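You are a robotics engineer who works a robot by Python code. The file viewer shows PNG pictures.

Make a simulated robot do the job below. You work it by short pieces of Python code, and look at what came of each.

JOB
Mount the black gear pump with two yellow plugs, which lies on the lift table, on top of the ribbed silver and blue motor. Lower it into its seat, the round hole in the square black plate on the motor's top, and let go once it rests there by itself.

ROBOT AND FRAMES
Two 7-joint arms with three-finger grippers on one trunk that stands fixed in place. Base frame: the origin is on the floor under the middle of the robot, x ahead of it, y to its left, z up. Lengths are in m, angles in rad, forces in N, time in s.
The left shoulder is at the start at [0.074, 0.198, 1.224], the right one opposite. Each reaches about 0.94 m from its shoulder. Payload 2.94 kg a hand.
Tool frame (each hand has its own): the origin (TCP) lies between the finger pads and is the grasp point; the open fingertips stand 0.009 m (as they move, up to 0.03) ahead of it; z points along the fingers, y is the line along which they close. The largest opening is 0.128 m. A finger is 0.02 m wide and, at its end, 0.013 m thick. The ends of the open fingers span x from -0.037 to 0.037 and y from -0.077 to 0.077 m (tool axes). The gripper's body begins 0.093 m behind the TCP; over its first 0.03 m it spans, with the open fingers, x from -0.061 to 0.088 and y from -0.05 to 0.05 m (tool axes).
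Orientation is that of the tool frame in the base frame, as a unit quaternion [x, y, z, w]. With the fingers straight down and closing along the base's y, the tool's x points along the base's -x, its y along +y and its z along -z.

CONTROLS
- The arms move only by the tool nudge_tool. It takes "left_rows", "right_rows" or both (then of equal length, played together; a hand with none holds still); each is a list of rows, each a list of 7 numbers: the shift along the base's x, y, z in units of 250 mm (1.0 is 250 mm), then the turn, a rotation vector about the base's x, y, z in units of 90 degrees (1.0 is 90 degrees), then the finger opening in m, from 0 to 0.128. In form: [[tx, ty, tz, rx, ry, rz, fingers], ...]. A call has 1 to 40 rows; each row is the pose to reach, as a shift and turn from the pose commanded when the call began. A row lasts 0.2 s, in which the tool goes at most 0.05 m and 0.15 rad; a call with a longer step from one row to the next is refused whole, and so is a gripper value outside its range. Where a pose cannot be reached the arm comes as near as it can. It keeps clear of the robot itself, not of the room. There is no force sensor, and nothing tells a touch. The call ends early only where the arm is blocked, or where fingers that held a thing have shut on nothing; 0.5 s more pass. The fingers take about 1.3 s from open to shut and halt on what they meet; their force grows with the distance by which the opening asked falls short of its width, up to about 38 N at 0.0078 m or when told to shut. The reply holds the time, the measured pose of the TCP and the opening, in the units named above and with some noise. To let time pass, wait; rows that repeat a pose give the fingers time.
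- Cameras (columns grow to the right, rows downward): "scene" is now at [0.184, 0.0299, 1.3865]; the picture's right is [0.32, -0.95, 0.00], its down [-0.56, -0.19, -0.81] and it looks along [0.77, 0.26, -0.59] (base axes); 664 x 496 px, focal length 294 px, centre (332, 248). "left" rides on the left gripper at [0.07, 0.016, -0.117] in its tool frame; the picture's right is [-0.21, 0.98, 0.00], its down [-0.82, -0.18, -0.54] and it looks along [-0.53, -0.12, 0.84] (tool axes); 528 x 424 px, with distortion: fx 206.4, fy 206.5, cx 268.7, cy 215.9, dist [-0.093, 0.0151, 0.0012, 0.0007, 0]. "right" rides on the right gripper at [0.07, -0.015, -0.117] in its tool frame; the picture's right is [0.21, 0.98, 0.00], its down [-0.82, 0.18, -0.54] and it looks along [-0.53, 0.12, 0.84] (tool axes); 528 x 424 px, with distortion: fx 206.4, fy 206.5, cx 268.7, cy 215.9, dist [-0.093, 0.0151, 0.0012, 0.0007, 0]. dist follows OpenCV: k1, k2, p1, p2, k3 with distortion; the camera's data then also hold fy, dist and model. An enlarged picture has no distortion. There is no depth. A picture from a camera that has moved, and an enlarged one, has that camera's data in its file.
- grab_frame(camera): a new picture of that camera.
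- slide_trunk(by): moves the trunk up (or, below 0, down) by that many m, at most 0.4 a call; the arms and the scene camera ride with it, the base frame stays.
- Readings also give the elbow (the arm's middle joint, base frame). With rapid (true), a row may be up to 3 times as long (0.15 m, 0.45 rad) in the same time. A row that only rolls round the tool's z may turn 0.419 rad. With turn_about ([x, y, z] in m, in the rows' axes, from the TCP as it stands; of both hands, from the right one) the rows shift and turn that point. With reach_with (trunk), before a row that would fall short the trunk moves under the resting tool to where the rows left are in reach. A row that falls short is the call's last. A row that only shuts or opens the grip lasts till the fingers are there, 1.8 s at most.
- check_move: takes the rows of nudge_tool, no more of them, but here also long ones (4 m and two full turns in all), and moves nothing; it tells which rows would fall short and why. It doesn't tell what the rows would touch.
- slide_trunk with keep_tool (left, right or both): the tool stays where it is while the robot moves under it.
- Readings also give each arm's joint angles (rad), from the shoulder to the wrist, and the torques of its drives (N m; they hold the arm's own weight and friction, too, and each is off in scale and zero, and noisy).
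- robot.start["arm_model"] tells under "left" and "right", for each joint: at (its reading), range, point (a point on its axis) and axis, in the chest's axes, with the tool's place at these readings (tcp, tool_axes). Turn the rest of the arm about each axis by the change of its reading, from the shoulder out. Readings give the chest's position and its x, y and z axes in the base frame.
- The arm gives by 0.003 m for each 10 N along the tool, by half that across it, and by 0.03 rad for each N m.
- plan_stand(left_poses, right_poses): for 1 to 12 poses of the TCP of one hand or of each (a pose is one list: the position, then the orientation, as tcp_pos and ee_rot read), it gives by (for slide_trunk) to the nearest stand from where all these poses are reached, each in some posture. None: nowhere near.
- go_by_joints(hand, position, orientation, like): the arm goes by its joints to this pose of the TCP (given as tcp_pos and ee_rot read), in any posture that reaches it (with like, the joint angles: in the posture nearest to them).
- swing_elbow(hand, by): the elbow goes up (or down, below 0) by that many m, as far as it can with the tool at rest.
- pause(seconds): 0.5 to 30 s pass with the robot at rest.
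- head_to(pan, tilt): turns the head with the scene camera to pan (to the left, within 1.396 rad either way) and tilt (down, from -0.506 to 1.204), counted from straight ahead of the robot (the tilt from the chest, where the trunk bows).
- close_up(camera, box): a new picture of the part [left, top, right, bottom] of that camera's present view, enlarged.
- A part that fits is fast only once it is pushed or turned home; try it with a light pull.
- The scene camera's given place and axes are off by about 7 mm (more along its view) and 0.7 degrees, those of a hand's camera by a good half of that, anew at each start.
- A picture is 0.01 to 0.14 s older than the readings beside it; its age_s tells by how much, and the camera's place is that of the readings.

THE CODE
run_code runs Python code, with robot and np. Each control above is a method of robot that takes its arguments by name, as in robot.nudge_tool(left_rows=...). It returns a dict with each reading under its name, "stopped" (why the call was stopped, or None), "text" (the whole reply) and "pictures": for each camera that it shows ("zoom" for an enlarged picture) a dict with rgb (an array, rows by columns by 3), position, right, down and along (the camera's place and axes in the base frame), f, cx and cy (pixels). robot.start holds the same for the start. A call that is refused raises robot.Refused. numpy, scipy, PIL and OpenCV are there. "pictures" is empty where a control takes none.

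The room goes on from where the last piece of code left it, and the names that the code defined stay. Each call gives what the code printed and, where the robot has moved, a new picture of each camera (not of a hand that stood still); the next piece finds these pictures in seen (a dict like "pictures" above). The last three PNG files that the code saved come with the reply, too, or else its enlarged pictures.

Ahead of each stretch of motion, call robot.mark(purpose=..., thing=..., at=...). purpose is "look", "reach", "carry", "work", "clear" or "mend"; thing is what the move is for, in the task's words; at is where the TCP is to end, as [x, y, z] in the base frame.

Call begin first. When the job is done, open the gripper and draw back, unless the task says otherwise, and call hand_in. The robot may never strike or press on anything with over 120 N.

Request:
begin()

```text
The code runs in /workdir/runs/start0.
time: 0.0
left_tcp_pos: [0.3529, 0.2148, 1.4568]
left_ee_rot: [-0.001, 1.0, 0.0, 0.001]
left_opening: 0.1279
left_joint angles: [0.454, 2.52, 0.728, 1.538, -0.527, 2.011, -2.414]
left_joint torques: [8.18, 8.46, 5.05, -8.17, -0.01, -0.01, -0.12]
left_elbow: [0.1248, 0.3959, 1.5264]
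right_tcp_pos: [0.3357, -0.0436, 1.3704]
right_ee_rot: [0.0, 1.0, 0.001, -0.001]
right_opening: 0.128
right_joint angles: [2.454, 1.047, -0.867, 1.918, -0.756, 2.011, -1.4]
right_joint torques: [18.47, 3.86, 7.63, -7.81, 0.12, -0.16, 0.18]
right_elbow: [0.3625, -0.3395, 1.4478]
trunk travel left (down, up): [-0.442, 0.105]
chest position: [0.0462, -0.0, 1.2343]
chest axes: [[0.905, 0.0002, -0.4255], [-0.0002, 1.0, 0.0], [0.4255, 0.0001, 0.905]]
head pan, tilt: [0.323, 0.63]
at 0 s; pictures: scene, right, left
```

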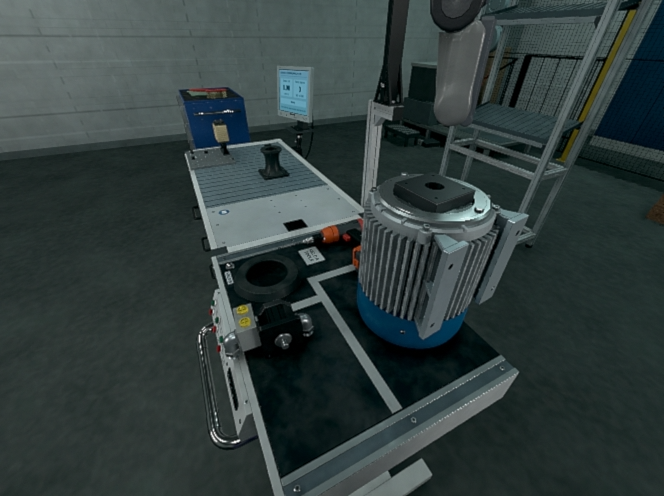

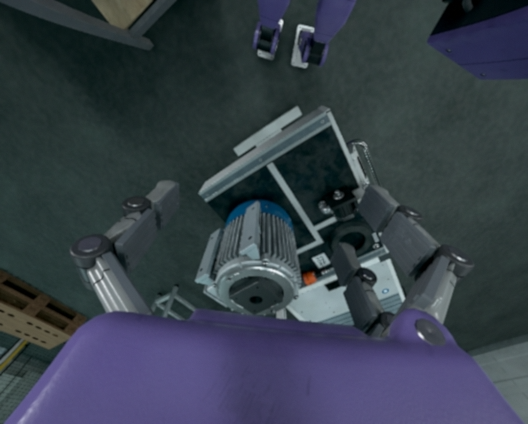

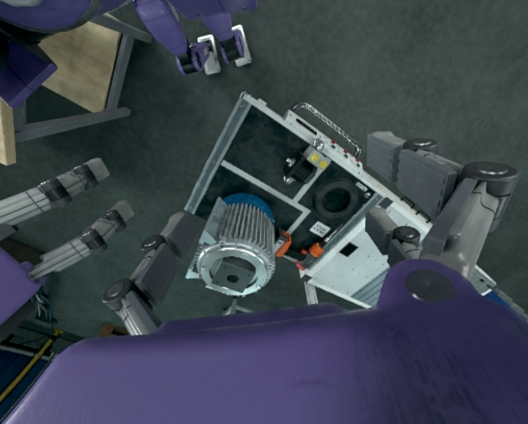

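```python
import numpy as np, cv2
from PIL import Image
print(robot.start.keys())
print(robot.start['arm_model'])
for k,v in robot.start['pictures'].items():
    print(k,{a:b for a,b in v.items() if a!='rgb'})
z1=robot.close_up(camera='scene',box=[210,280,330,370])
print(z1['text'])
z2=robot.close_up(camera='scene',box=[370,150,510,255])
def sv(r,n):
    p=r['pictures']['zoom'] if 'pictures' in r else r
    Image.fromarray(p['rgb']).save(n); print({a:b for a,b in p.items() if a!='rgb'}, p['rgb'].shape)
sv(z1,'z1.png'); sv(z2,'z2.png')
```

```text
dict_keys(['stopped', 'text', 'time', 'left_tcp_pos', 'left_ee_rot', 'left_opening', 'left_joint angles', 'left_joint torques', 'left_elbow', 'right_tcp_pos', 'right_ee_rot', 'right_opening', 'right_joint angles', 'right_joint torques', 'right_elbow', 'trunk travel left (down, up)', 'chest position', 'chest axes', 'head pan, tilt', 'pictures', 'arm_model'])
{'left': {'at': [0.45326, 2.52043, 0.72815, 1.53764, -0.52657, 2.00992, -2.41362], 'range': [[-1.15192, 2.96706], [-0.40143, 2.56563], [-2.56563, 2.56563], [0.03491, 2.51327], [-2.86234, 2.86234], [-2.00713, 2.00713], [-3.00197, 3.00197]], 'point': [[0.02, 0.1256, 0.0], [0.0295, 0.1979, 0.0021], [0.0005, 0.2635, 0.0845], [-0.0532, 0.3969, 0.2971], [-0.0157, 0.3516, 0.3924], [0.0825, 0.2141, 0.5462], [0.1059, 0.2141, 0.4965]], 'axis': [[0.0, -0.9553, -0.2955], [0.8991, -0.1294, 0.4183], [0.2648, -0.6, -0.7549], [0.8586, 0.5031, -0.0987], [-0.4299, 0.6017, -0.6731], [0.602, 0.7467, 0.283], [-0.4263, 0.0008, 0.9046]], 'slides': [False, False, False, False, False, False, False], 'tcp': [0.184, 0.2139, 0.3309], 'tool_axes': [[-0.9046, -0.0003, -0.4263], [0.0, 1.0, -0.0009], [0.4263, -0.0008, -0.9046]]}, 'right': {'at': [2.45463, 1.04667, -0.86725, 1.91742, -0.75625, 2.00992, -1.40045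], 'range': [[-1.15192, 2.96706], [-0.40143, 2.56563], [-2.56563, 2.56563], [0.03491, 2.51327], [-2.86234, 2.86234], [-2.00713, 2.00713], [-3.00197, 3.00197]], 'point': [[0.02, -0.1256, 0.0], [0.0337, -0.1873, 0.0365], [0.0845, -0.2398, 0.1176], [0.1977, -0.3382, 0.326], [0.1752, -0.2483, 0.3888], [0.1022, -0.0446, 0.462], [0.1256, -0.0445, 0.4122]], 'axis': [[0.0, -0.9553, 0.2955], [0.7732, -0.1874, -0.6058], [0.4654, -0.4812, 0.7428], [-0.8683, -0.411, 0.2777], [-0.3196, 0.8917, 0.3205], [-0.8919, -0.1689, -0.4194], [0.4254, 0.001, -0.905]], 'slides': [False, False, False, False, False, False, False], 'tcp': [0.2035, -0.0443, 0.2466], 'tool_axes': [[-0.905, 0.0006, -0.4254], [0.0001, 1.0, 0.0011], [0.4254, 0.001, -0.905]]}}
scene {'position': array([0.184 , 0.0299, 1.3865]), 'right': array([ 0.3173, -0.9483,  0.    ]), 'down': array([-0.559 , -0.1871, -0.8078]), 'along': array([ 0.766 ,  0.2563, -0.5895]), 'f': 293.6, 'cx': 332.0, 'cy': 248.0, 'age_s': 0.022}
right {'position': array([ 0.2621, -0.0608,  1.4887]), 'right': array([-2.148e-01,  9.767e-01,  7.000e-04]), 'down': array([0.8217, 0.1803, 0.5406]), 'along': array([ 0.5279,  0.1168, -0.8413]), 'f': 206.4, 'cx': 268.7, 'cy': 215.9, 'fy': 206.5, 'dist': array([-0.093 ,  0.0151,  0.0012,  0.0007,  0.    ]), 'model': 'radial', 'age_s': 0.023}
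left {'position': array([0.2806, 0.2296, 1.5729]), 'right': array([ 2.142e-01,  9.768e-01, -3.000e-04]), 'down': array([ 0.8218, -0.1801,  0.5407]), 'along': array([ 0.5281, -0.1161, -0.8412]), 'f': 206.4, 'cx': 268.7, 'cy': 215.9, 'fy': 206.5, 'dist': array([-0.093 ,  0.0151,  0.0012,  0.0007,  0.    ]), 'model': 'radial', 'age_s': 0.048}
5.51 times; it has an f, cx and cy of its own
{'position': array([0.184 , 0.0299, 1.3865]), 'right': array([ 0.3173, -0.9483,  0.    ]), 'down': array([-0.559 , -0.1871, -0.8078]), 'along': array([ 0.766 ,  0.2563, -0.5895]), 'f': 1618.3, 'cx': 673.7, 'cy': -176.4, 'age_s': 0.022} (496, 664, 3)
{'position': array([0.184 , 0.0299, 1.3865]), 'right': array([ 0.3173, -0.9483,  0.    ]), 'down': array([-0.559 , -0.1871, -0.8078]), 'along': array([ 0.766 ,  0.2563, -0.5895]), 'f': 1387.1, 'cx': -178.2, 'cy': 462.9, 'age_s': 0.022} (496, 664, 3)
at 0 s; pictures: z1.png, z2.png
```

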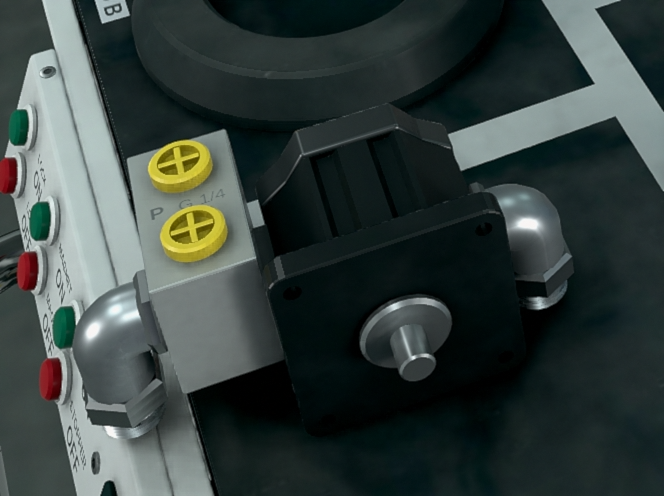

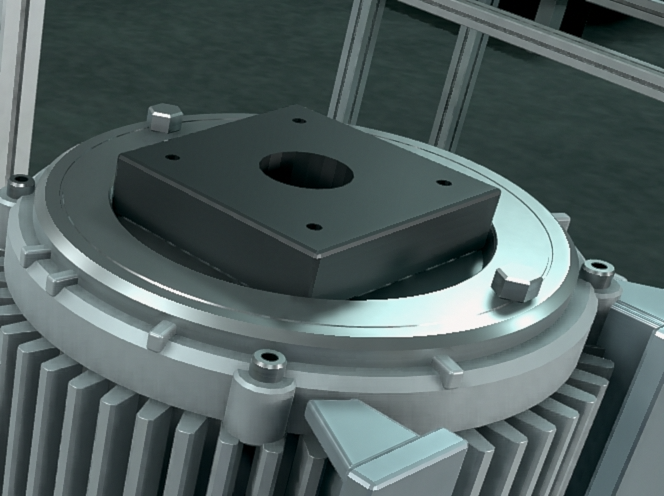

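```python
z3=robot.close_up(camera='left',box=[265,125,355,197])
z4=robot.close_up(camera='right',box=[295,170,385,242])
z5=robot.close_up(camera='left',box=[190,235,280,307])
sv(z3,'z3.png'); sv(z4,'z4.png'); sv(z5,'z5.png')
```

```text
{'position': array([0.2806, 0.2296, 1.5729]), 'right': array([ 2.142e-01,  9.768e-01, -3.000e-04]), 'down': array([ 0.8218, -0.1801,  0.5407]), 'along': array([ 0.5281, -0.1161, -0.8412]), 'f': 1163.6, 'cx': 22.6, 'cy': 531.4, 'age_s': 0.048} (425, 528, 3)
{'position': array([ 0.2621, -0.0608,  1.4887]), 'right': array([-2.148e-01,  9.767e-01,  7.000e-04]), 'down': array([0.8217, 0.1803, 0.5406]), 'along': array([ 0.5279,  0.1168, -0.8413]), 'f': 1159.5, 'cx': -148.0, 'cy': 270.9, 'age_s': 0.023} (425, 528, 3)
{'position': array([0.2806, 0.2296, 1.5729]), 'right': array([ 2.142e-01,  9.768e-01, -3.000e-04]), 'down': array([ 0.8218, -0.1801,  0.5407]), 'along': array([ 0.5281, -0.1161, -0.8412]), 'f': 1172.6, 'cx': 462.1, 'cy': -108.5, 'age_s': 0.048} (425, 528, 3)
at 0 s; pictures: z3.png, z4.png, z5.png
```

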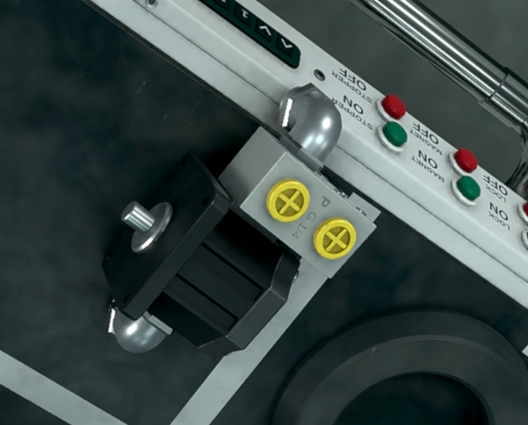

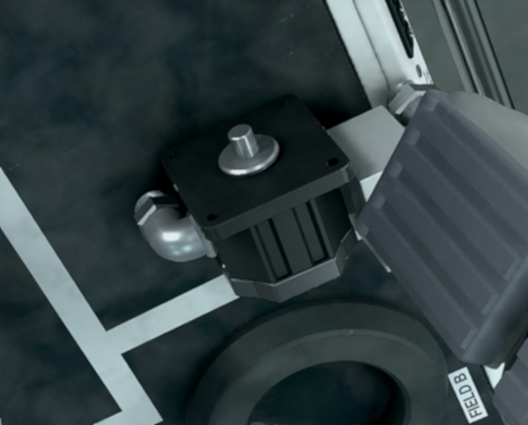

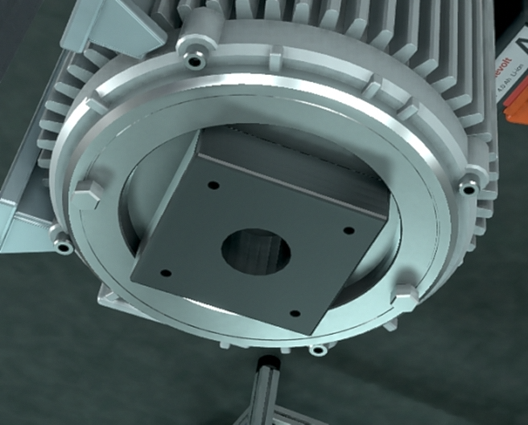

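```python
z6=robot.close_up(camera='right',box=[210,255,300,327]); sv(z6,'z6.png')
P=lambda z:z['pictures']['zoom']
def ray(p,u,v):
    if 'dist' in p and p.get('dist') is not None:
        K=np.array([[p['f'],0,p['cx']],[0,p.get('fy',p['f']),p['cy']],[0,0,1]])
        x,y=cv2.undistortPointsIter(np.array([[[u,v]]],float),K,np.array(p['dist']),None,None,(3,100,1e-9))[0,0]
    else: x=(u-p['cx'])/p['f']; y=(v-p['cy'])/p['f']
    d=x*np.array(p['right'])+y*np.array(p['down'])+np.array(p['along'])
    return np.array(p['position']),d/np.linalg.norm(d)
def tri(*obs):
    A=np.zeros((3,3));b=np.zeros(3);rs=[ray(*o) for o in obs]
    for o,d in rs:
        M=np.eye(3)-np.outer(d,d);A+=M;b+=M@o
    x=np.linalg.solve(A,b)
    return x,[round(1000*np.linalg.norm(np.cross(x-o,d)),1) for o,d in rs]
def onz(p,u,v,z):
    o,d=ray(p,u,v);return o+d*(z-o[2])/d[2]
def proj(p,X):
    X=np.atleast_2d(X)-np.array(p['position'])
    x=X@p['right']/(X@p['along']);y=X@p['down']/(X@p['along'])
    if 'dist' in p and p.get('dist') is not None:
        k1,k2,p1,p2,k3=p['dist'];r2=x*x+y*y;s=1+k1*r2+k2*r2*r2+k3*r2**3
        x,y=x*s+2*p1*x*y+p2*(r2+2*x*x),y*s+p1*(r2+2*y*y)+2*p2*x*y
    return np.c_[p['f']*x+p['cx'],p.get('fy',p['f'])*y+p['cy']]
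np.set_printoptions(precision=4,suppress=True)
print('shaft tip',tri((P(z1),417,367),(P(z3),129,211),(P(z4),239,131)))
print('plug1',tri((P(z1),193,231),(P(z3),288,202)))
print('plug2',tri((P(z1),180,164),(P(z3),335,238)))
print('hole TL',tri((P(z1),292,293),(P(z3),211,199),(P(z4),333,162)))
print('hole TR',tri((P(z1),484,229),(P(z3),125,296),(P(z4),212,217)))
print('seat',tri((P(z2),307,169),(P(z5),256,251)))
for a,b in [((314,226),(213,185)),((172,157),(349,230)),((299,121),(295,313)),((444,183),(166,273))]:
    print(tri((P(z2),*a),(P(z5),*b)))
def up(z,n,s=2,g=0.6):
    im=P(z)['rgb'] if 'pictures' in z else z['rgb']
    im=(255*(im/255.)**g).astype(np.uint8)
    Image.fromarray(cv2.resize(im,None,fx=s,fy=s,interpolation=cv2.INTER_CUBIC)).save(n)
up(z1,'a.png');up(z3,'b.png')
```

```text
{'position': array([ 0.2621, -0.0608,  1.4887]), 'right': array([-2.148e-01,  9.767e-01,  7.000e-04]), 'down': array([0.8217, 0.1803, 0.5406]), 'along': array([ 0.5279,  0.1168, -0.8413]), 'f': 1160.6, 'cx': 344.6, 'cy': -220.7, 'age_s': 0.023} (425, 528, 3)
shaft tip (array([0.5206, 0.2466, 0.8349]), [np.float64(3.5), np.float64(0.4), np.float64(3.4)])
plug1 (array([0.5175, 0.3381, 0.8886]), [np.float64(0.0), np.float64(0.0)])
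plug2 (array([0.547 , 0.3639, 0.8859]), [np.float64(0.6), np.float64(0.6)])
hole TL (array([0.5149, 0.2952, 0.8669]), [np.float64(3.3), np.float64(1.8), np.float64(3.3)])
hole TR (array([0.5615, 0.2337, 0.8758]), [np.float64(3.0), np.float64(1.7), np.float64(3.0)])
seat (array([0.751 , 0.011 , 1.1467]), [np.float64(2.0), np.float64(2.0)])
(array([0.6968, 0.0057, 1.1475]), [np.float64(1.6), np.float64(1.6)])
(array([0.7451, 0.0649, 1.1471]), [np.float64(1.8), np.float64(1.8)])
(array([0.8062, 0.0164, 1.1455]), [np.float64(1.6), np.float64(1.6)])
(array([ 0.7584, -0.0429,  1.1455]), [np.float64(1.5), np.float64(1.5)])
at 0 s; pictures: z6.png, a.png, b.png
```

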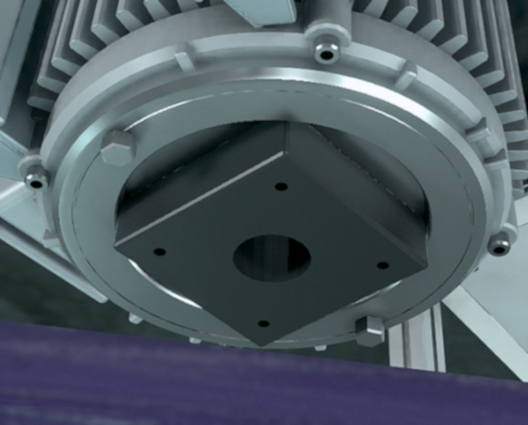

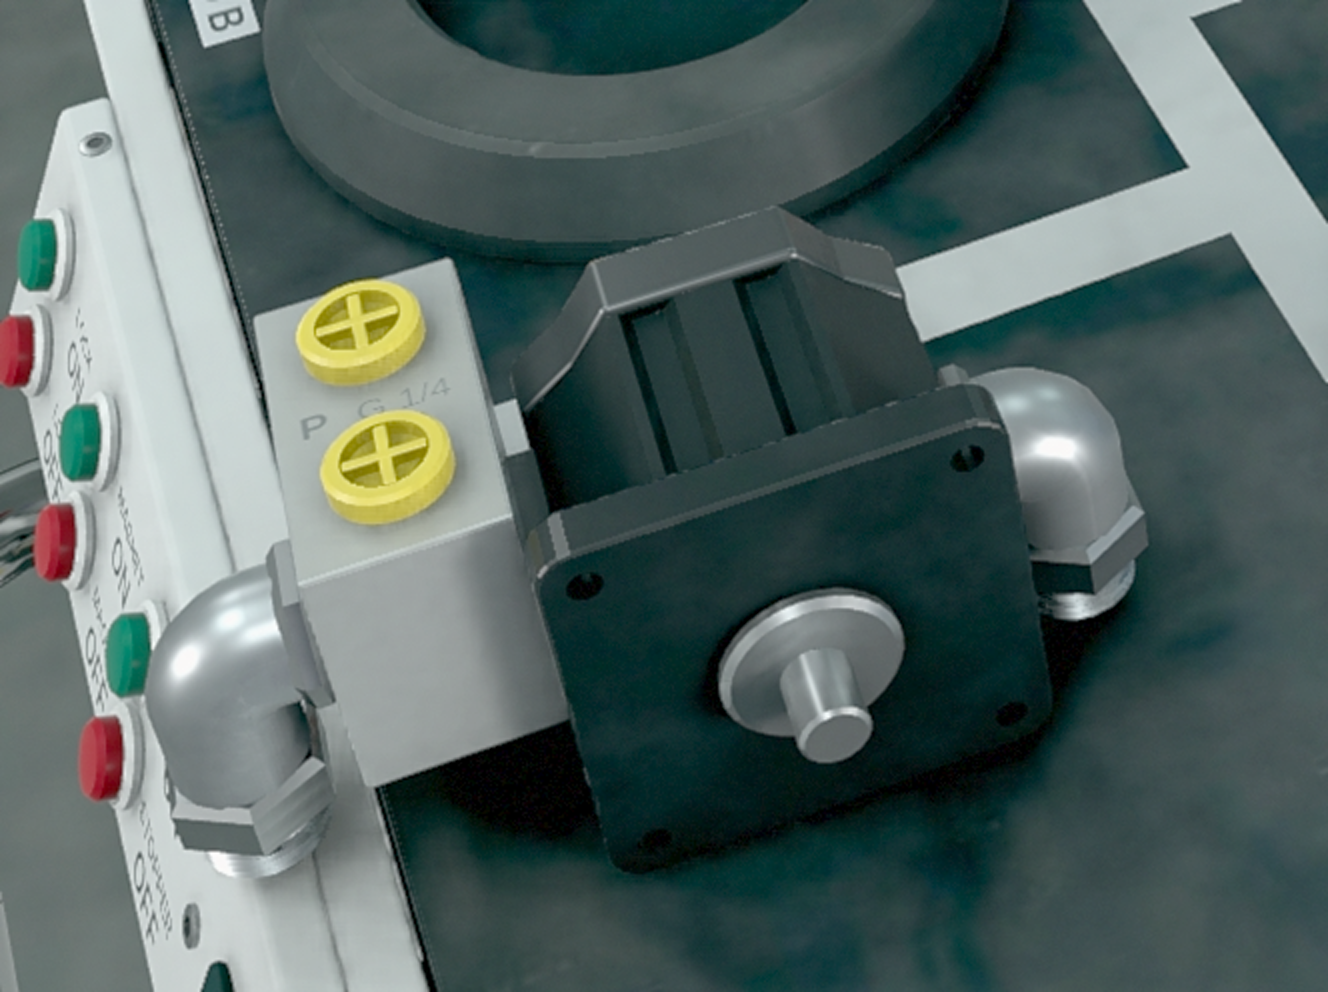

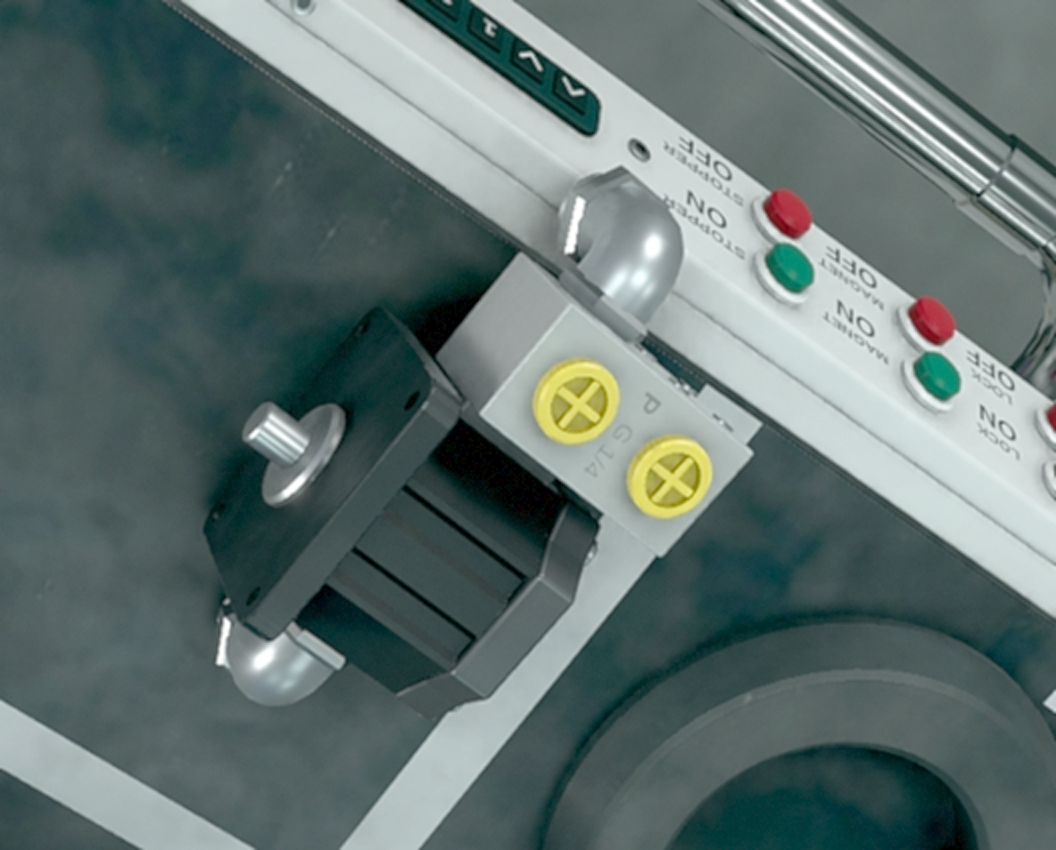

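```python
up(z4,'a.png',2,0.55)
def crop(z,box,n,s=4,g=0.5):
    im=P(z)['rgb'] if 'pictures' in z else z['rgb']
    im=im[box[1]:box[3],box[0]:box[2]]
    im=(255*(im/255.)**g).astype(np.uint8)
    Image.fromarray(cv2.resize(im,None,fx=s,fy=s,interpolation=cv2.INTER_CUBIC)).save(n)
crop(z3,[90,70,400,370],'b.png',4,0.5)
up(robot.start['pictures']['scene'],'c.png',2,0.7)
```

```text
at 0 s; pictures: a.png, b.png, c.png
```

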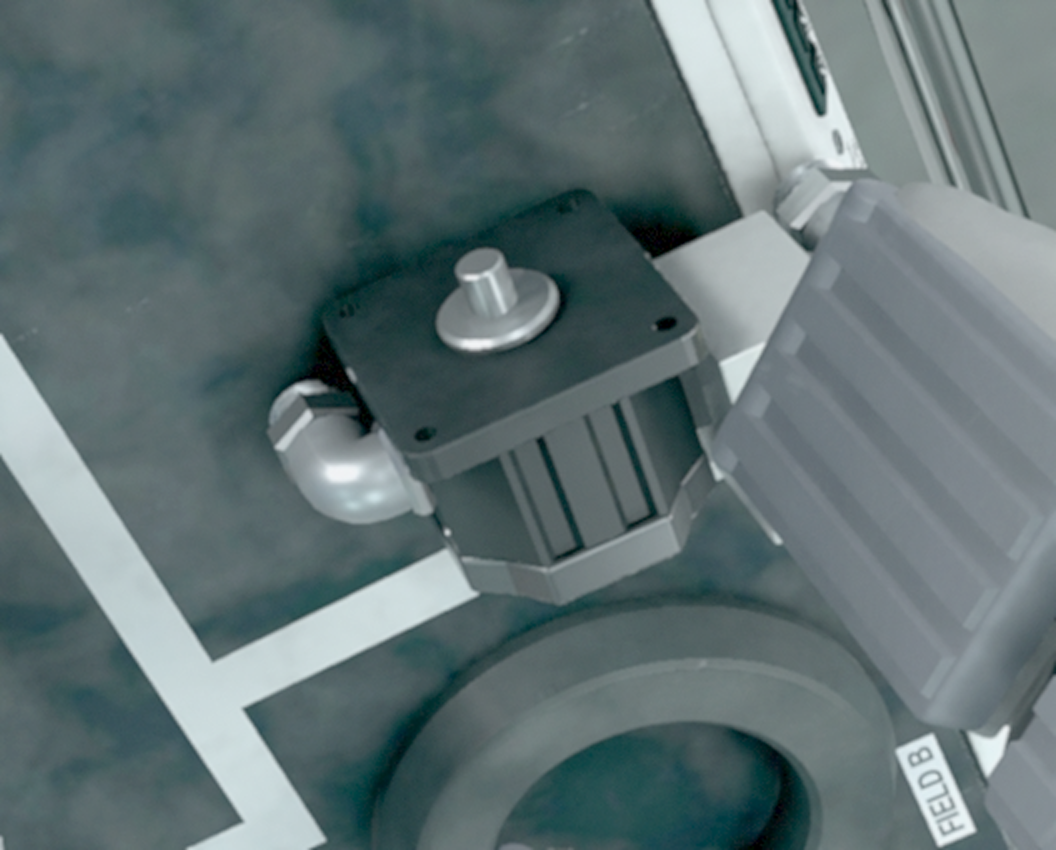

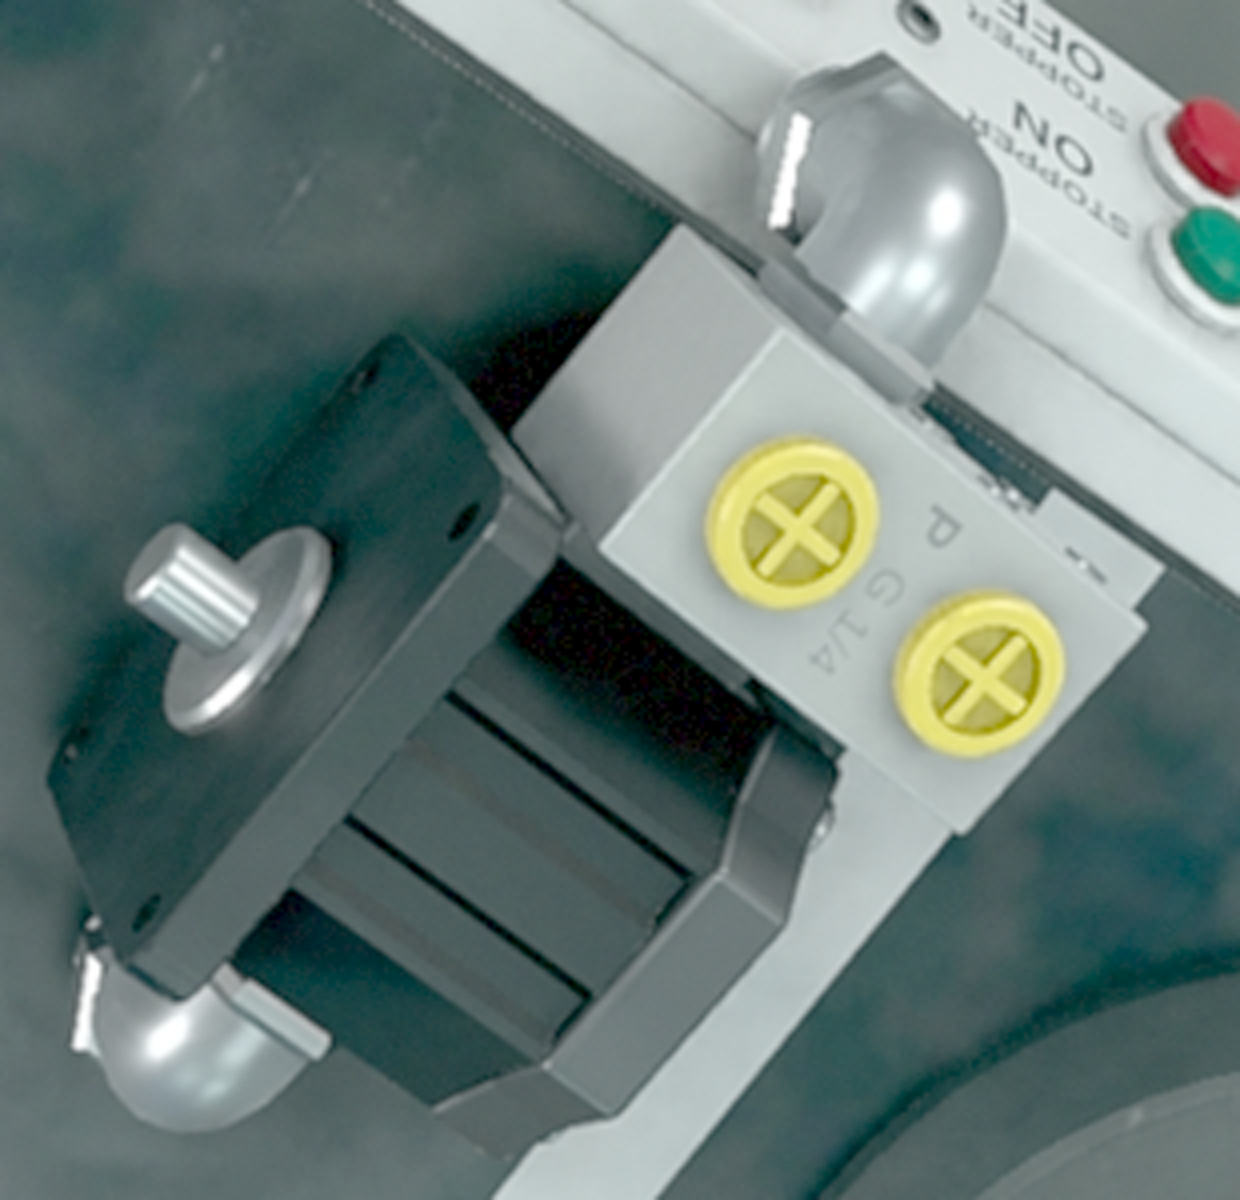

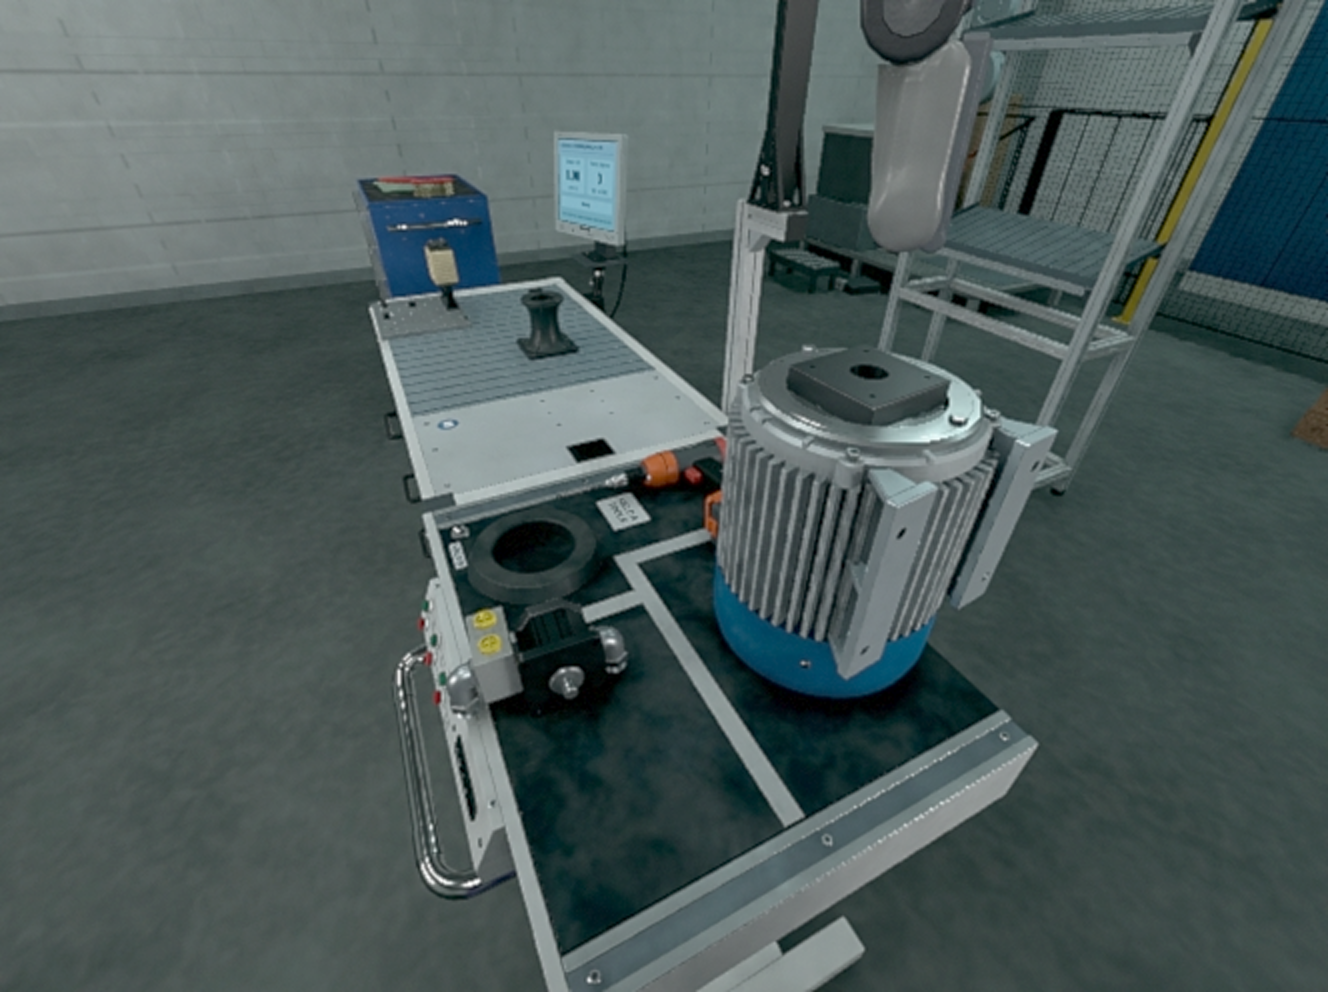

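```python
from scipy.optimize import least_squares
from scipy.spatial.transform import Rotation as R
h=lambda u,v:((u+.5)/2-.5,(v+.5)/2-.5)
obs=[]
def add(z,cam,d,f=lambda u,v:(u,v)):
    for k,uv in d.items(): obs.append((k,cam,P(z) if 'pictures' in z else z,f(*uv)))
add(z1,'scene',dict(TL=(584,586),TR=(967,458),BL=(655,841),BR=(1012,713),tip=(835,734),p1=(387,459),p2=(360,325),bFL=(300,584),bFR=(513,515),bBL=(254,317),bBR=(452,258),bFLd=(372,787),cFL=(606,309),cFR=(793,250),cBL=(593,262),cBR=(777,206),sF=(900,295),t1=(1188,166),t2=(1232,234),scr=(95,143)),h)
add(z3,'left',dict(TL=(412,400),TR=(252,597),BL=(363,327),BR=(217,513),tip=(259,421),p1=(577,402),p2=(671,477),bFL=(570,303),bFR=(481,413),bBL=(753,453),bBR=(662,557),bFLd=(522,253),cFL=(541,576),cFR=(452,673),cBL=(572,601),cBR=(486,699),sF=(398,693),scr=(639,150)),h)
add(z4,'right',dict(TL=(665,324),TR=(425,433),BL=(570,205),BR=(347,311),tip=(479,263),bFLd=(767,210),cFL=(670,517),cFR=(549,568),cBL=(678,552),cBR=(558,603),sF=(462,558),t1=(245,708),t2=(213,661)),h)
add(z2,'scene',dict(h1=(314,226),h2=(172,157),h3=(299,121),h4=(444,183),seat=(307,169)))
add(z5,'left',dict(h1=(213,185),h2=(349,230),h3=(295,313),h4=(166,273),seat=(256,251)))
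add(z6,'right',dict(h1=(281,186),h2=(383,265),h3=(264,323),h4=(160,252),seat=(272,258)))
def adj(p,c):
    M=np.c_[p['right'],p['down'],p['along']]
    M2=M@R.from_rotvec(c[3:]).as_matrix()
    q=dict(p);q['position']=np.array(p['position'])+M@c[:3];q['right'],q['down'],q['along']=M2.T
    return q
cams=['scene','left','right']
sig={'scene':np.r_[.004,.004,.006,.007,.007,.007],'left':np.r_[.0025,.0025,.0035,.004,.004,.004]};sig['right']=sig['left']
names=sorted({o[0] for o in obs})
X0=np.array([tri(*[(o[2],*o[3]) for o in obs if o[0]==n])[0] for n in names])
def res(x):
    C=dict(zip(cams,x[:18].reshape(3,6)));X=dict(zip(names,x[18:].reshape(-1,3)))
    r=[C[c]/sig[c] for c in cams]
    for k,c,p,uv in obs: r.append((proj(adj(p,C[c]),X[k])[0]-uv)/1.0)
    r.append([(X[k][2]-X['seat'][2])/0.0003 for k in['h1','h2','h3','h4']])
    return np.concatenate(r)
s=least_squares(res,np.r_[np.zeros(18),X0.ravel()])
C=dict(zip(cams,s.x[:18].reshape(3,6)));X=dict(zip(names,s.x[18:].reshape(-1,3)))
print(C,np.sqrt(np.mean(s.fun**2)))
O=(X['TL']+X['TR']+X['BL']+X['BR'])/4
Yp=X['TL']+X['BL']-X['TR']-X['BR'];Yp/=np.linalg.norm(Yp)
Zp=X['TL']+X['TR']-X['BL']-X['BR'];Zp-=Yp*(Zp@Yp);Zp/=np.linalg.norm(Zp);Xp=np.cross(Yp,Zp)
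print(O,Xp,Yp,Zp)
yaw=np.arctan2(Xp[1],Xp[0]);Rp=R.from_euler('z',yaw).as_matrix();print(np.degrees(yaw))
for n in names: print(n,X[n],Rp.T@(X[n]-O))
```

```text
{'scene': array([-0.0543,  0.0336, -0.0105,  0.0229,  0.0701, -0.0394]), 'left': array([-0.0224,  0.0245,  0.0089,  0.0321,  0.0392, -0.002 ]), 'right': array([ 0.0099, -0.0001, -0.0003,  0.0028, -0.0198, -0.016 ])} 3.7706061987782413
[0.5549 0.2731 0.7772] [ 0.755   0.65   -0.0868] [-0.6552  0.7531 -0.06  ] [0.0264 0.1022 0.9944]
40.724273910106696
BL [0.5266 0.2995 0.7349] [-0.0043  0.0385 -0.0423]
BR [0.5819 0.2375 0.7381] [-0.0028 -0.0446 -0.0391]
TL [0.529  0.3091 0.8145] [0.0038 0.0442 0.0373]
TR [0.5822 0.2464 0.8212] [ 0.0033 -0.038   0.0441]
bBL [0.5729 0.4163 0.8102] [0.107  0.0968 0.033 ]
bBR [0.6021 0.3832 0.8128] [0.1076 0.0526 0.0356]
bFL [0.5059 0.3607 0.8201] [0.02   0.0984 0.0429]
bFLd [0.5063 0.3546 0.7554] [ 0.0163  0.0935 -0.0218]
bFR [0.5351 0.3288 0.8215] [0.0213 0.0551 0.0444]
cBL [0.6104 0.3514 0.8148] [0.0931 0.0231 0.0376]
cBR [0.6378 0.3181 0.819 ] [ 0.0922 -0.02    0.0418]
cFL [0.5982 0.3418 0.8153] [0.0776 0.0239 0.0381]
cFR [0.6238 0.3074 0.8219] [ 0.0746 -0.0189  0.0447]
h1 [0.7043 0.0098 1.1387] [-0.0586 -0.297   0.3615]
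h2 [0.7507 0.0702 1.1389] [ 0.016  -0.2815  0.3617]
h3 [0.8109 0.0207 1.1399] [ 0.0293 -0.3584  0.3627]
h4 [ 0.7649 -0.0401  1.1397] [-0.0452 -0.3744  0.3626]
p1 [0.5371 0.359  0.8246] [0.0425 0.0767 0.0475]
p2 [0.5712 0.387  0.8203] [0.0867 0.0757 0.0431]
sF [0.639  0.2887 0.7989] [ 0.0739 -0.043   0.0218]
scr [0.4272 0.3275 1.0225] [-0.0613  0.1246  0.2453]
seat [0.7576 0.0151 1.1393] [-0.0147 -0.3278  0.3622]
t1 [0.739  0.2493 0.7653] [ 0.124  -0.1381 -0.0119]
t2 [0.7236 0.2318 0.761 ] [ 0.1009 -0.1414 -0.0162]
tip [0.5377 0.2589 0.7771] [-0.0223  0.0005 -0.    ]
at 0 s; pictures: none, as the robot has not moved
```

```python
obs=[o for o in obs if o[0]!='scr']
names=sorted({o[0] for o in obs})
X0=np.array([tri(*[(o[2],*o[3]) for o in obs if o[0]==n])[0] for n in names])
s=least_squares(res,np.r_[np.zeros(18),X0.ravel()])
C=dict(zip(cams,s.x[:18].reshape(3,6)));X=dict(zip(names,s.x[18:].reshape(-1,3)))
print(C,np.sqrt(np.mean(s.fun**2)))
O=(X['TL']+X['TR']+X['BL']+X['BR'])/4
Yp=X['TL']+X['BL']-X['TR']-X['BR'];Yp/=np.linalg.norm(Yp)
Zp=X['TL']+X['TR']-X['BL']-X['BR'];Zp-=Yp*(Zp@Yp);Zp/=np.linalg.norm(Zp);Xp=np.cross(Yp,Zp)
print(O,Xp,Yp,Zp)
yaw=np.arctan2(Xp[1],Xp[0]);Rp=R.from_euler('z',yaw).as_matrix();print(np.degrees(yaw))
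for n in names: print(n,X[n],Rp.T@(X[n]-O))
def onp(z,cam,uv,ax,val,f=h):
    o,d=ray(adj(P(z),C[cam]),*f(*uv));o=Rp.T@(o-O);d=Rp.T@d
    return o+d*(val-o[ax])/d[ax]
print('flange front', [onp(z1,'scene',uv,0,0) for uv in [(538,580),(570,556),(980,422),(1008,440),(1052,705),(612,855),(640,872),(1035,740)]])
print('spigot',[onp(z1,'scene',uv,0,-0.004) for uv in [(719,680),(904,645),(812,590),(790,738)]])
print('shaft',[onp(z1,'scene',uv,0,-0.021) for uv in [(797,740),(873,727)]])
print('seat',[onz(adj(P(z5),C['left']),*uv,X['seat'][2])-X['seat'] for uv in [(220,250),(292,252),(256,228),(256,275),(198,153),(388,220),(311,336),(131,281)]])
```

```text
{'scene': array([-0.0013,  0.0014,  0.0033, -0.0007,  0.0016, -0.0112]), 'left': array([-0.0005,  0.0011,  0.0003,  0.0001, -0.0006,  0.0005]), 'right': array([ 0.0003, -0.0005, -0.0013, -0.0022,  0.0029,  0.0022])} 0.4210743058537811
[0.5359 0.2595 0.8365] [ 0.755   0.6522 -0.0685] [-0.6553  0.7543 -0.04  ] [0.0256 0.075  0.9969]
40.82156056763458
BL [0.5097 0.2852 0.797 ] [-0.003   0.0366 -0.0395]
BR [0.5604 0.2277 0.7991] [-0.0022 -0.0401 -0.0374]
TL [0.5121 0.2914 0.873 ] [0.0028 0.0397 0.0365]
TR [0.5615 0.2336 0.8769] [ 0.0024 -0.0363  0.0404]
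bBL [0.5513 0.3917 0.8704] [0.0981 0.09   0.0339]
bBR [0.5791 0.3617 0.8706] [0.0995 0.0491 0.0341]
bFL [0.4918 0.3399 0.8777] [0.0192 0.0897 0.0412]
bFLd [0.491  0.3361 0.817 ] [ 0.0161  0.0873 -0.0195]
bFR [0.5189 0.3104 0.8779] [0.0204 0.0496 0.0414]
cBL [0.5882 0.3328 0.8703] [0.0875 0.0213 0.0338]
cBR [0.6141 0.3022 0.8725] [ 0.0871 -0.0188  0.036 ]
cFL [0.577  0.3237 0.8708] [0.0731 0.0218 0.0343]
cFR [0.6012 0.2919 0.8753] [ 0.0706 -0.0181  0.0388]
h1 [0.6958 0.0068 1.1483] [-0.0442 -0.2958  0.3118]
h2 [0.7431 0.0657 1.1481] [ 0.0302 -0.2821  0.3116]
h3 [0.8019 0.0182 1.1481] [ 0.0436 -0.3564  0.3116]
h4 [ 0.7549 -0.0406  1.1482] [-0.0304 -0.3702  0.3117]
p1 [0.5204 0.3384 0.8816] [0.0399 0.0699 0.0451]
p2 [0.551  0.3648 0.878 ] [0.0803 0.0699 0.0415]
sF [0.6154 0.2755 0.8527] [ 0.0706 -0.0399  0.0162]
seat [0.7488 0.0124 1.1482] [-0.0004 -0.3262  0.3117]
t1 [0.732  0.2548 0.7883] [ 0.1454 -0.1318 -0.0482]
t2 [0.7144 0.2362 0.7874] [ 0.1199 -0.1343 -0.0491]
tip [0.5197 0.2457 0.8375] [-0.0212  0.0002  0.001 ]
flange front [array([0.    , 0.0479, 0.0455]), array([0.    , 0.0414, 0.0495]), array([ 0.    , -0.0388,  0.0526]), array([ 0.   , -0.044,  0.045]), array([ 0.    , -0.0491, -0.0423]), array([ 0.    ,  0.0451, -0.044 ]), array([ 0.    ,  0.0404, -0.0526]), array([ 0.    , -0.0448, -0.0524])]
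spigot [array([-0.004 ,  0.0187,  0.0055]), array([-0.004 , -0.0184, -0.0018]), array([-0.004 , -0.0017,  0.0237]), array([-0.004 ,  0.0067, -0.0195])]
shaft [array([-0.021 ,  0.0075,  0.0027]), array([-0.021 , -0.0074, -0.0009])]
seat [array([-0.0052, -0.0183,  0.    ]), array([0.0046, 0.0189, 0.    ]), array([-0.0175,  0.0058,  0.    ]), array([ 0.0182, -0.0057,  0.    ]), array([-0.0764, -0.0057,  0.    ]), array([-0.0085,  0.0755,  0.    ]), array([0.0749, 0.0088, 0.    ]), array([ 0.0083, -0.0741,  0.    ])]
at 0 s; pictures: none, as the robot has not moved
```

```python
Rp=np.c_[Xp,Yp,Zp]
for n in names:
    if n[0] not in 'hs' or n=='sF': print(n,Rp.T@(X[n]-O))
print('cover front profile',[onp(z1,'scene',uv,0,0.069) for uv in [(527,408),(565,370),(606,309),(793,250),(845,280),(900,295)]])
print('cover front profile L',[onp(z3,'left',uv,0,0.069,lambda u,v:(90+u/4-.4,70+v/4-.4)) for uv in [(775,730),(738,795),(722,872),(545,1066),(485,1087),(437,1107)]])
q4=lambda u,v:(90+u/4-.4,70+v/4-.4)
def trp(*o):
    x,e=tri(*[(adj(P(z),C[c]),*uv) for z,c,uv in o]);return Rp.T@(x-O),e
print('boss corner',trp((z1,'scene',h(527,452)),(z3,'left',q4(760,715))))
print('boss corner',trp((z1,'scene',h(527,452)),(z4,'right',h(700,430))))
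print('boss corner back',trp((z1,'scene',h(515,400)),(z4,'right',h(717,480))))
print('elbow nut on outer face',[onp(z3,'left',uv,1,0.088,q4) for uv in [(760,280),(830,335),(908,402),(1037,503),(1055,485),(1163,570)]])
print('elbow nut on outer face',[onp(z1,'scene',uv,1,0.094) for uv in [(270,545),(283,605),(315,700)]])
print('flange back',[onp(z3,'left',uv,2,0.047,q4) for uv in [(497,530),(553,570),(135,965),(185,997)]])
za=robot.close_up(camera='left',box=[0,130,180,290]); up(za,'a.png',2,0.7)
zb=robot.close_up(camera='right',box=[320,170,490,330]); up(zb,'b.png',2,0.7)
zc=robot.close_up(camera='right',box=[50,165,220,325]); up(zc,'c.png',2,0.7)
```

```text
BL [-0.0003  0.0382 -0.0382]
BR [ 0.0003 -0.0385 -0.039 ]
TL [0.0003 0.0382 0.0382]
TR [-0.0003 -0.0379  0.039 ]
bBL [0.0955 0.0883 0.0441]
bBR [0.0969 0.0474 0.0427]
bFL [0.0163 0.0879 0.0459]
bFLd [ 0.0174  0.088  -0.0149]
bFR [0.0176 0.0478 0.0446]
cBL [0.085  0.0197 0.0405]
cBR [ 0.0844 -0.0205  0.0411]
cFL [0.0706 0.0202 0.04  ]
cFR [ 0.0678 -0.0198  0.0428]
p1 [0.0367 0.0679 0.0504]
p2 [0.0773 0.0679 0.0496]
sF [ 0.0694 -0.0407  0.0194]
t1 [ 0.1483 -0.1301 -0.0434]
t2 [ 0.123  -0.1326 -0.0462]
tip [-0.0212  0.0002 -0.0004]
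cover front profile [array([0.069 , 0.0405, 0.0212]), array([0.069 , 0.0311, 0.0283]), array([0.069 , 0.0201, 0.0414]), array([ 0.069 , -0.02  ,  0.0418]), array([ 0.069 , -0.0295,  0.029 ]), array([ 0.069 , -0.0406,  0.0199])]
cover front profile L [array([0.069 , 0.0404, 0.0237]), array([0.069 , 0.0297, 0.0292]), array([0.069 , 0.0207, 0.0432]), array([ 0.069 , -0.0204,  0.0411]), array([ 0.069 , -0.0312,  0.0292]), array([ 0.069 , -0.0405,  0.0203])]
boss corner (array([0.073 , 0.0409, 0.0059]), [np.float64(2.0), np.float64(2.0)])
boss corner (array([0.0663, 0.043 , 0.0122]), [np.float64(0.4), np.float64(0.4)])
boss corner back (array([0.0947, 0.0438, 0.0031]), [np.float64(2.5), np.float64(2.5)])
elbow nut on outer face [array([ 0.0438,  0.088 , -0.0407]), array([ 0.0642,  0.088 , -0.0516]), array([ 0.0796,  0.088 , -0.0436]), array([ 0.1209,  0.088 , -0.0659]), array([ 0.1929,  0.088 , -0.2136]), array([ 0.2396,  0.088 , -0.242 ])]
elbow nut on outer face [array([0.0445, 0.094 , 0.0302]), array([0.033 , 0.094 , 0.0249]), array([ 0.0315,  0.094 , -0.0017])]
flange back [array([0.0016, 0.041 , 0.047 ]), array([0.0127, 0.0414, 0.047 ]), array([ 0.0008, -0.0438,  0.047 ]), array([ 0.0108, -0.0434,  0.047 ])]
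at 0 s; pictures: a.png, b.png, c.png
```

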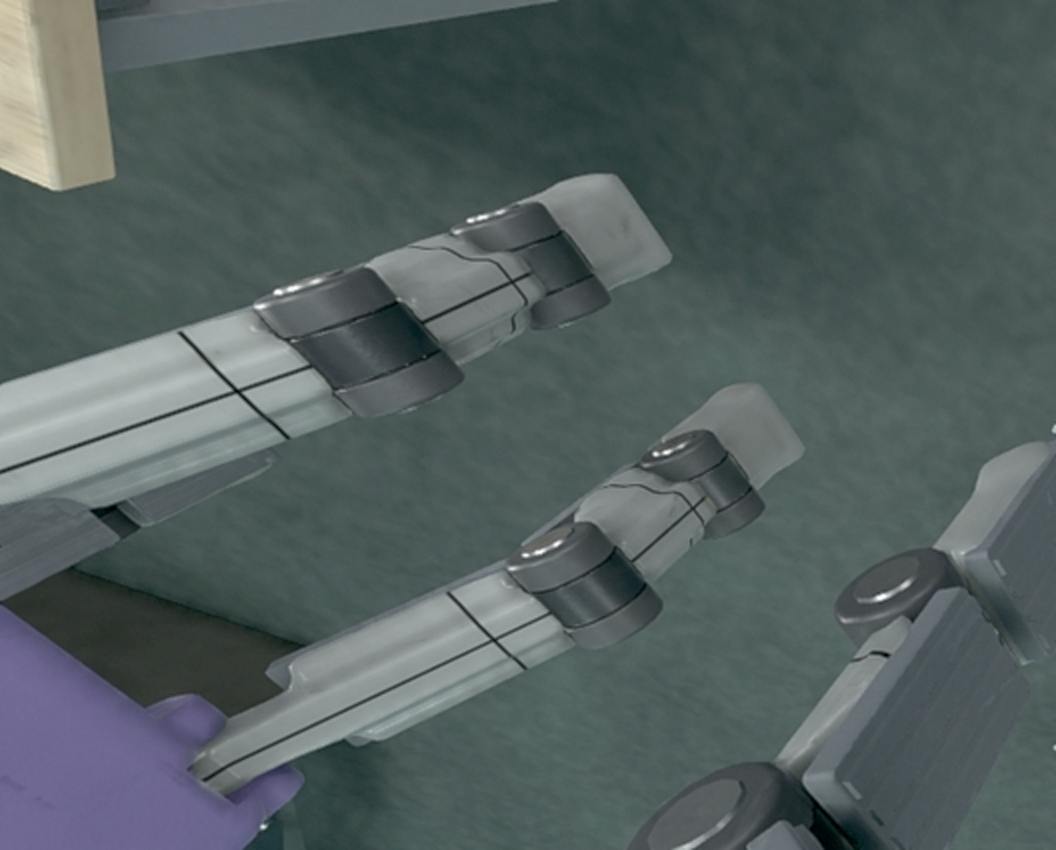

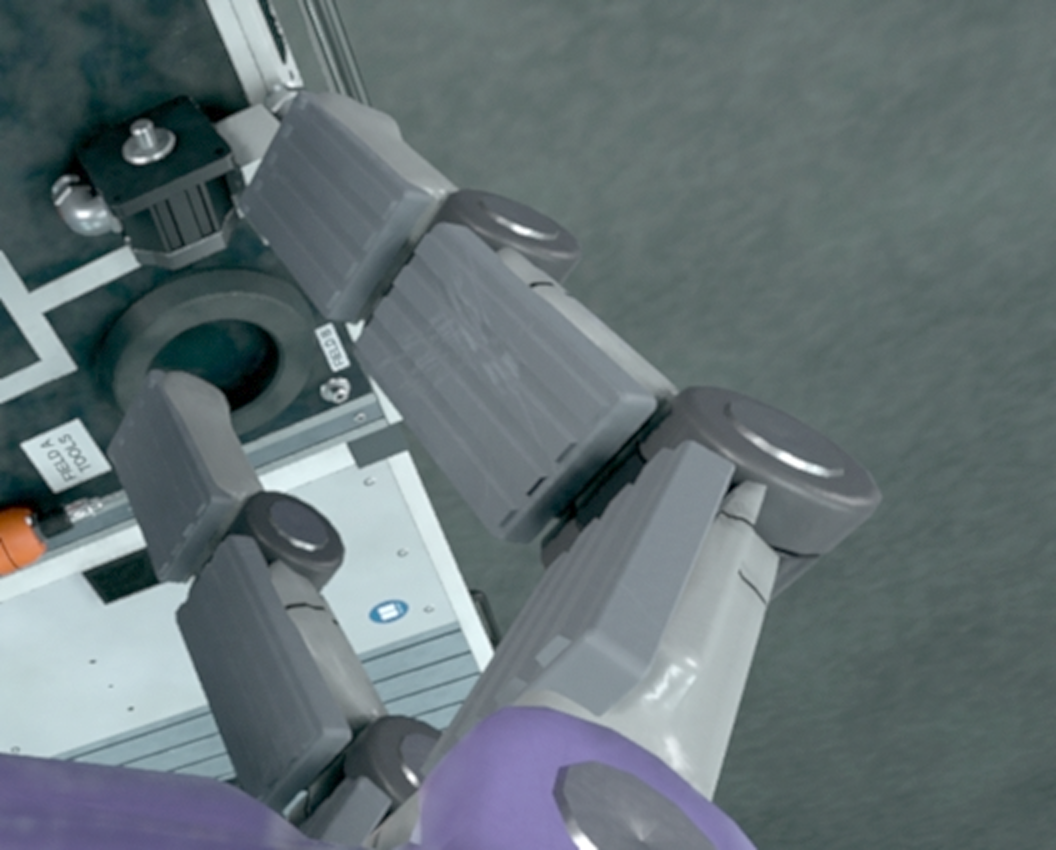

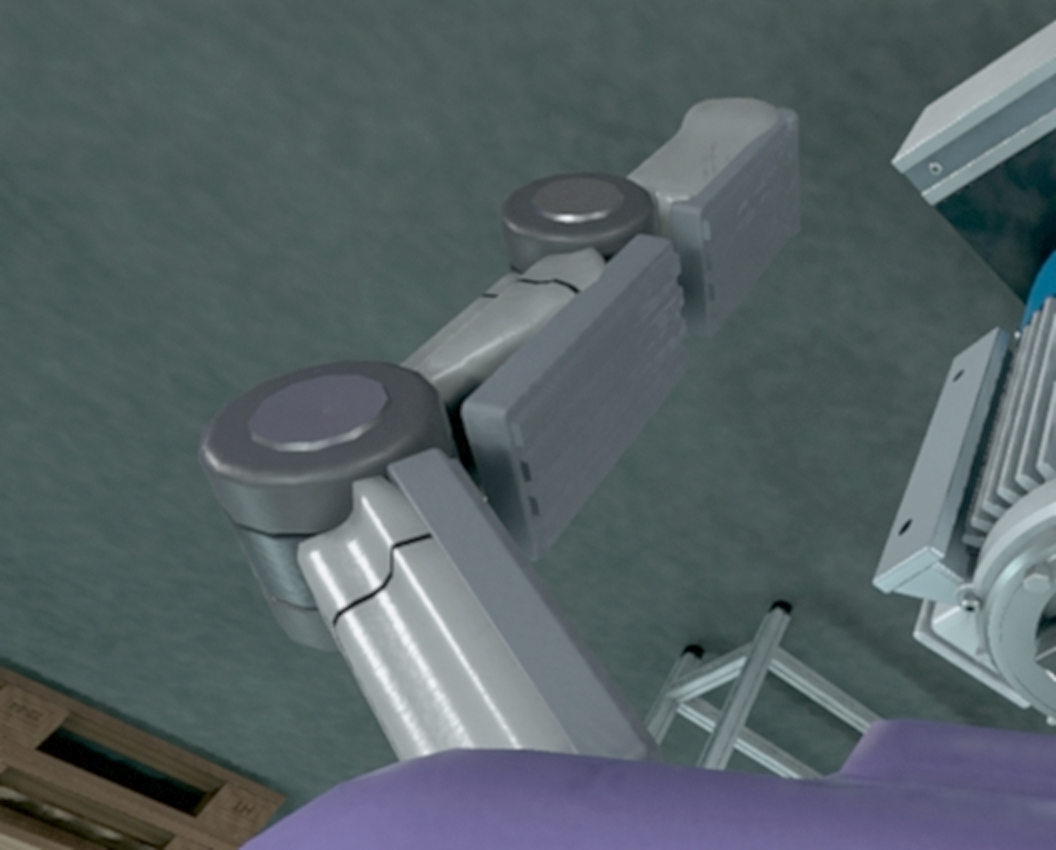

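```python
from scipy.optimize import linprog
def maxmass(groups,g,com,mu,indep=True):
    # groups: list of (points, normal, total force)
    cols=[];own=[]
    for gi,(pts,n,F) in enumerate(groups):
        n=np.array(n,float);t1=np.cross(n,[.3,.5,.8]);t1/=np.linalg.norm(t1);t2=np.cross(n,t1)
        for p in pts:
            for a in np.arange(16)*np.pi/8:
                f=n+mu*(np.cos(a)*t1+np.sin(a)*t2);cols.append(np.r_[f,np.cross(np.array(p)-com,f)]);own.append(gi)
    A=np.c_[np.array(cols).T,np.r_[9.81*np.array(g),0,0,0]];own=np.array(own)
    Au=[np.r_[(own==i)*1.,0] for i in range(len(groups))];bu=[x[2] for x in groups]
    r=linprog(np.r_[np.zeros(len(cols)),-1],A_ub=Au,b_ub=bu,A_eq=A,b_eq=np.zeros(6));return round(r.x[-1],2)
com=np.array([.045,.02,.004])
XZ=lambda pts,y:[(a,y,b) for a,b in pts]
E25=[(XZ([(.039,.037),(.056,.029),(.042,.044),(.063,.044)],.048),(0,1,0),19),(XZ([(.088,.014),(.096,.010),(.096,.032)],.048),(0,1,0),19),(XZ([(.063,.025),(.081,.018),(.093,.044),(.072,.044)],.088),(0,-1,0),38)]
F_=[([(0,y,z) for y in(-.029,-.011) for z in(.022,.045)],(1,0,0),19),([(0,y,z) for y in(.025,.043) for z in(.022,.045)],(1,0,0),19),([(.085,y,z) for y in(-.002,.016) for z in(.022,.04)],(-1,0,0),38)]
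B_=[([(x,y,-.041) for x,y in[(.031,0),(.015,-.007),(.02,-.02),(.038,-.02)]],(0,0,1),19),([(x,y,-.041) for x,y in[(.064,.012),(.082,.018),(.084,-.02),(.075,-.02)]],(0,0,1),19),([(x,y,.041) for x,y in[(.038,.002),(.056,.009),(.066,-.02),(.046,-.02)]],(0,0,-1),38)]
for mu in(.5,.8,1.):
    print(mu,'block',maxmass(E25,(0,0,-1),com,mu),maxmass(E25,(-1,0,0),com,mu),'flange-cover',maxmass(F_,(0,0,-1),com,mu),maxmass(F_,(-1,0,0),com,mu),'body',maxmass(B_,(0,0,-1),com,mu),maxmass(B_,(-1,0,0),com,mu))
```

```text
0.5 block 1.69 1.64 flange-cover 3.67 2.98 body 3.24 3.31
0.8 block 2.43 2.37 flange-cover 5.87 3.19 body 3.38 5.29
1.0 block 2.9 2.84 flange-cover 7.33 3.29 body 3.44 6.61
at 0 s; pictures: none, as the robot has not moved
```

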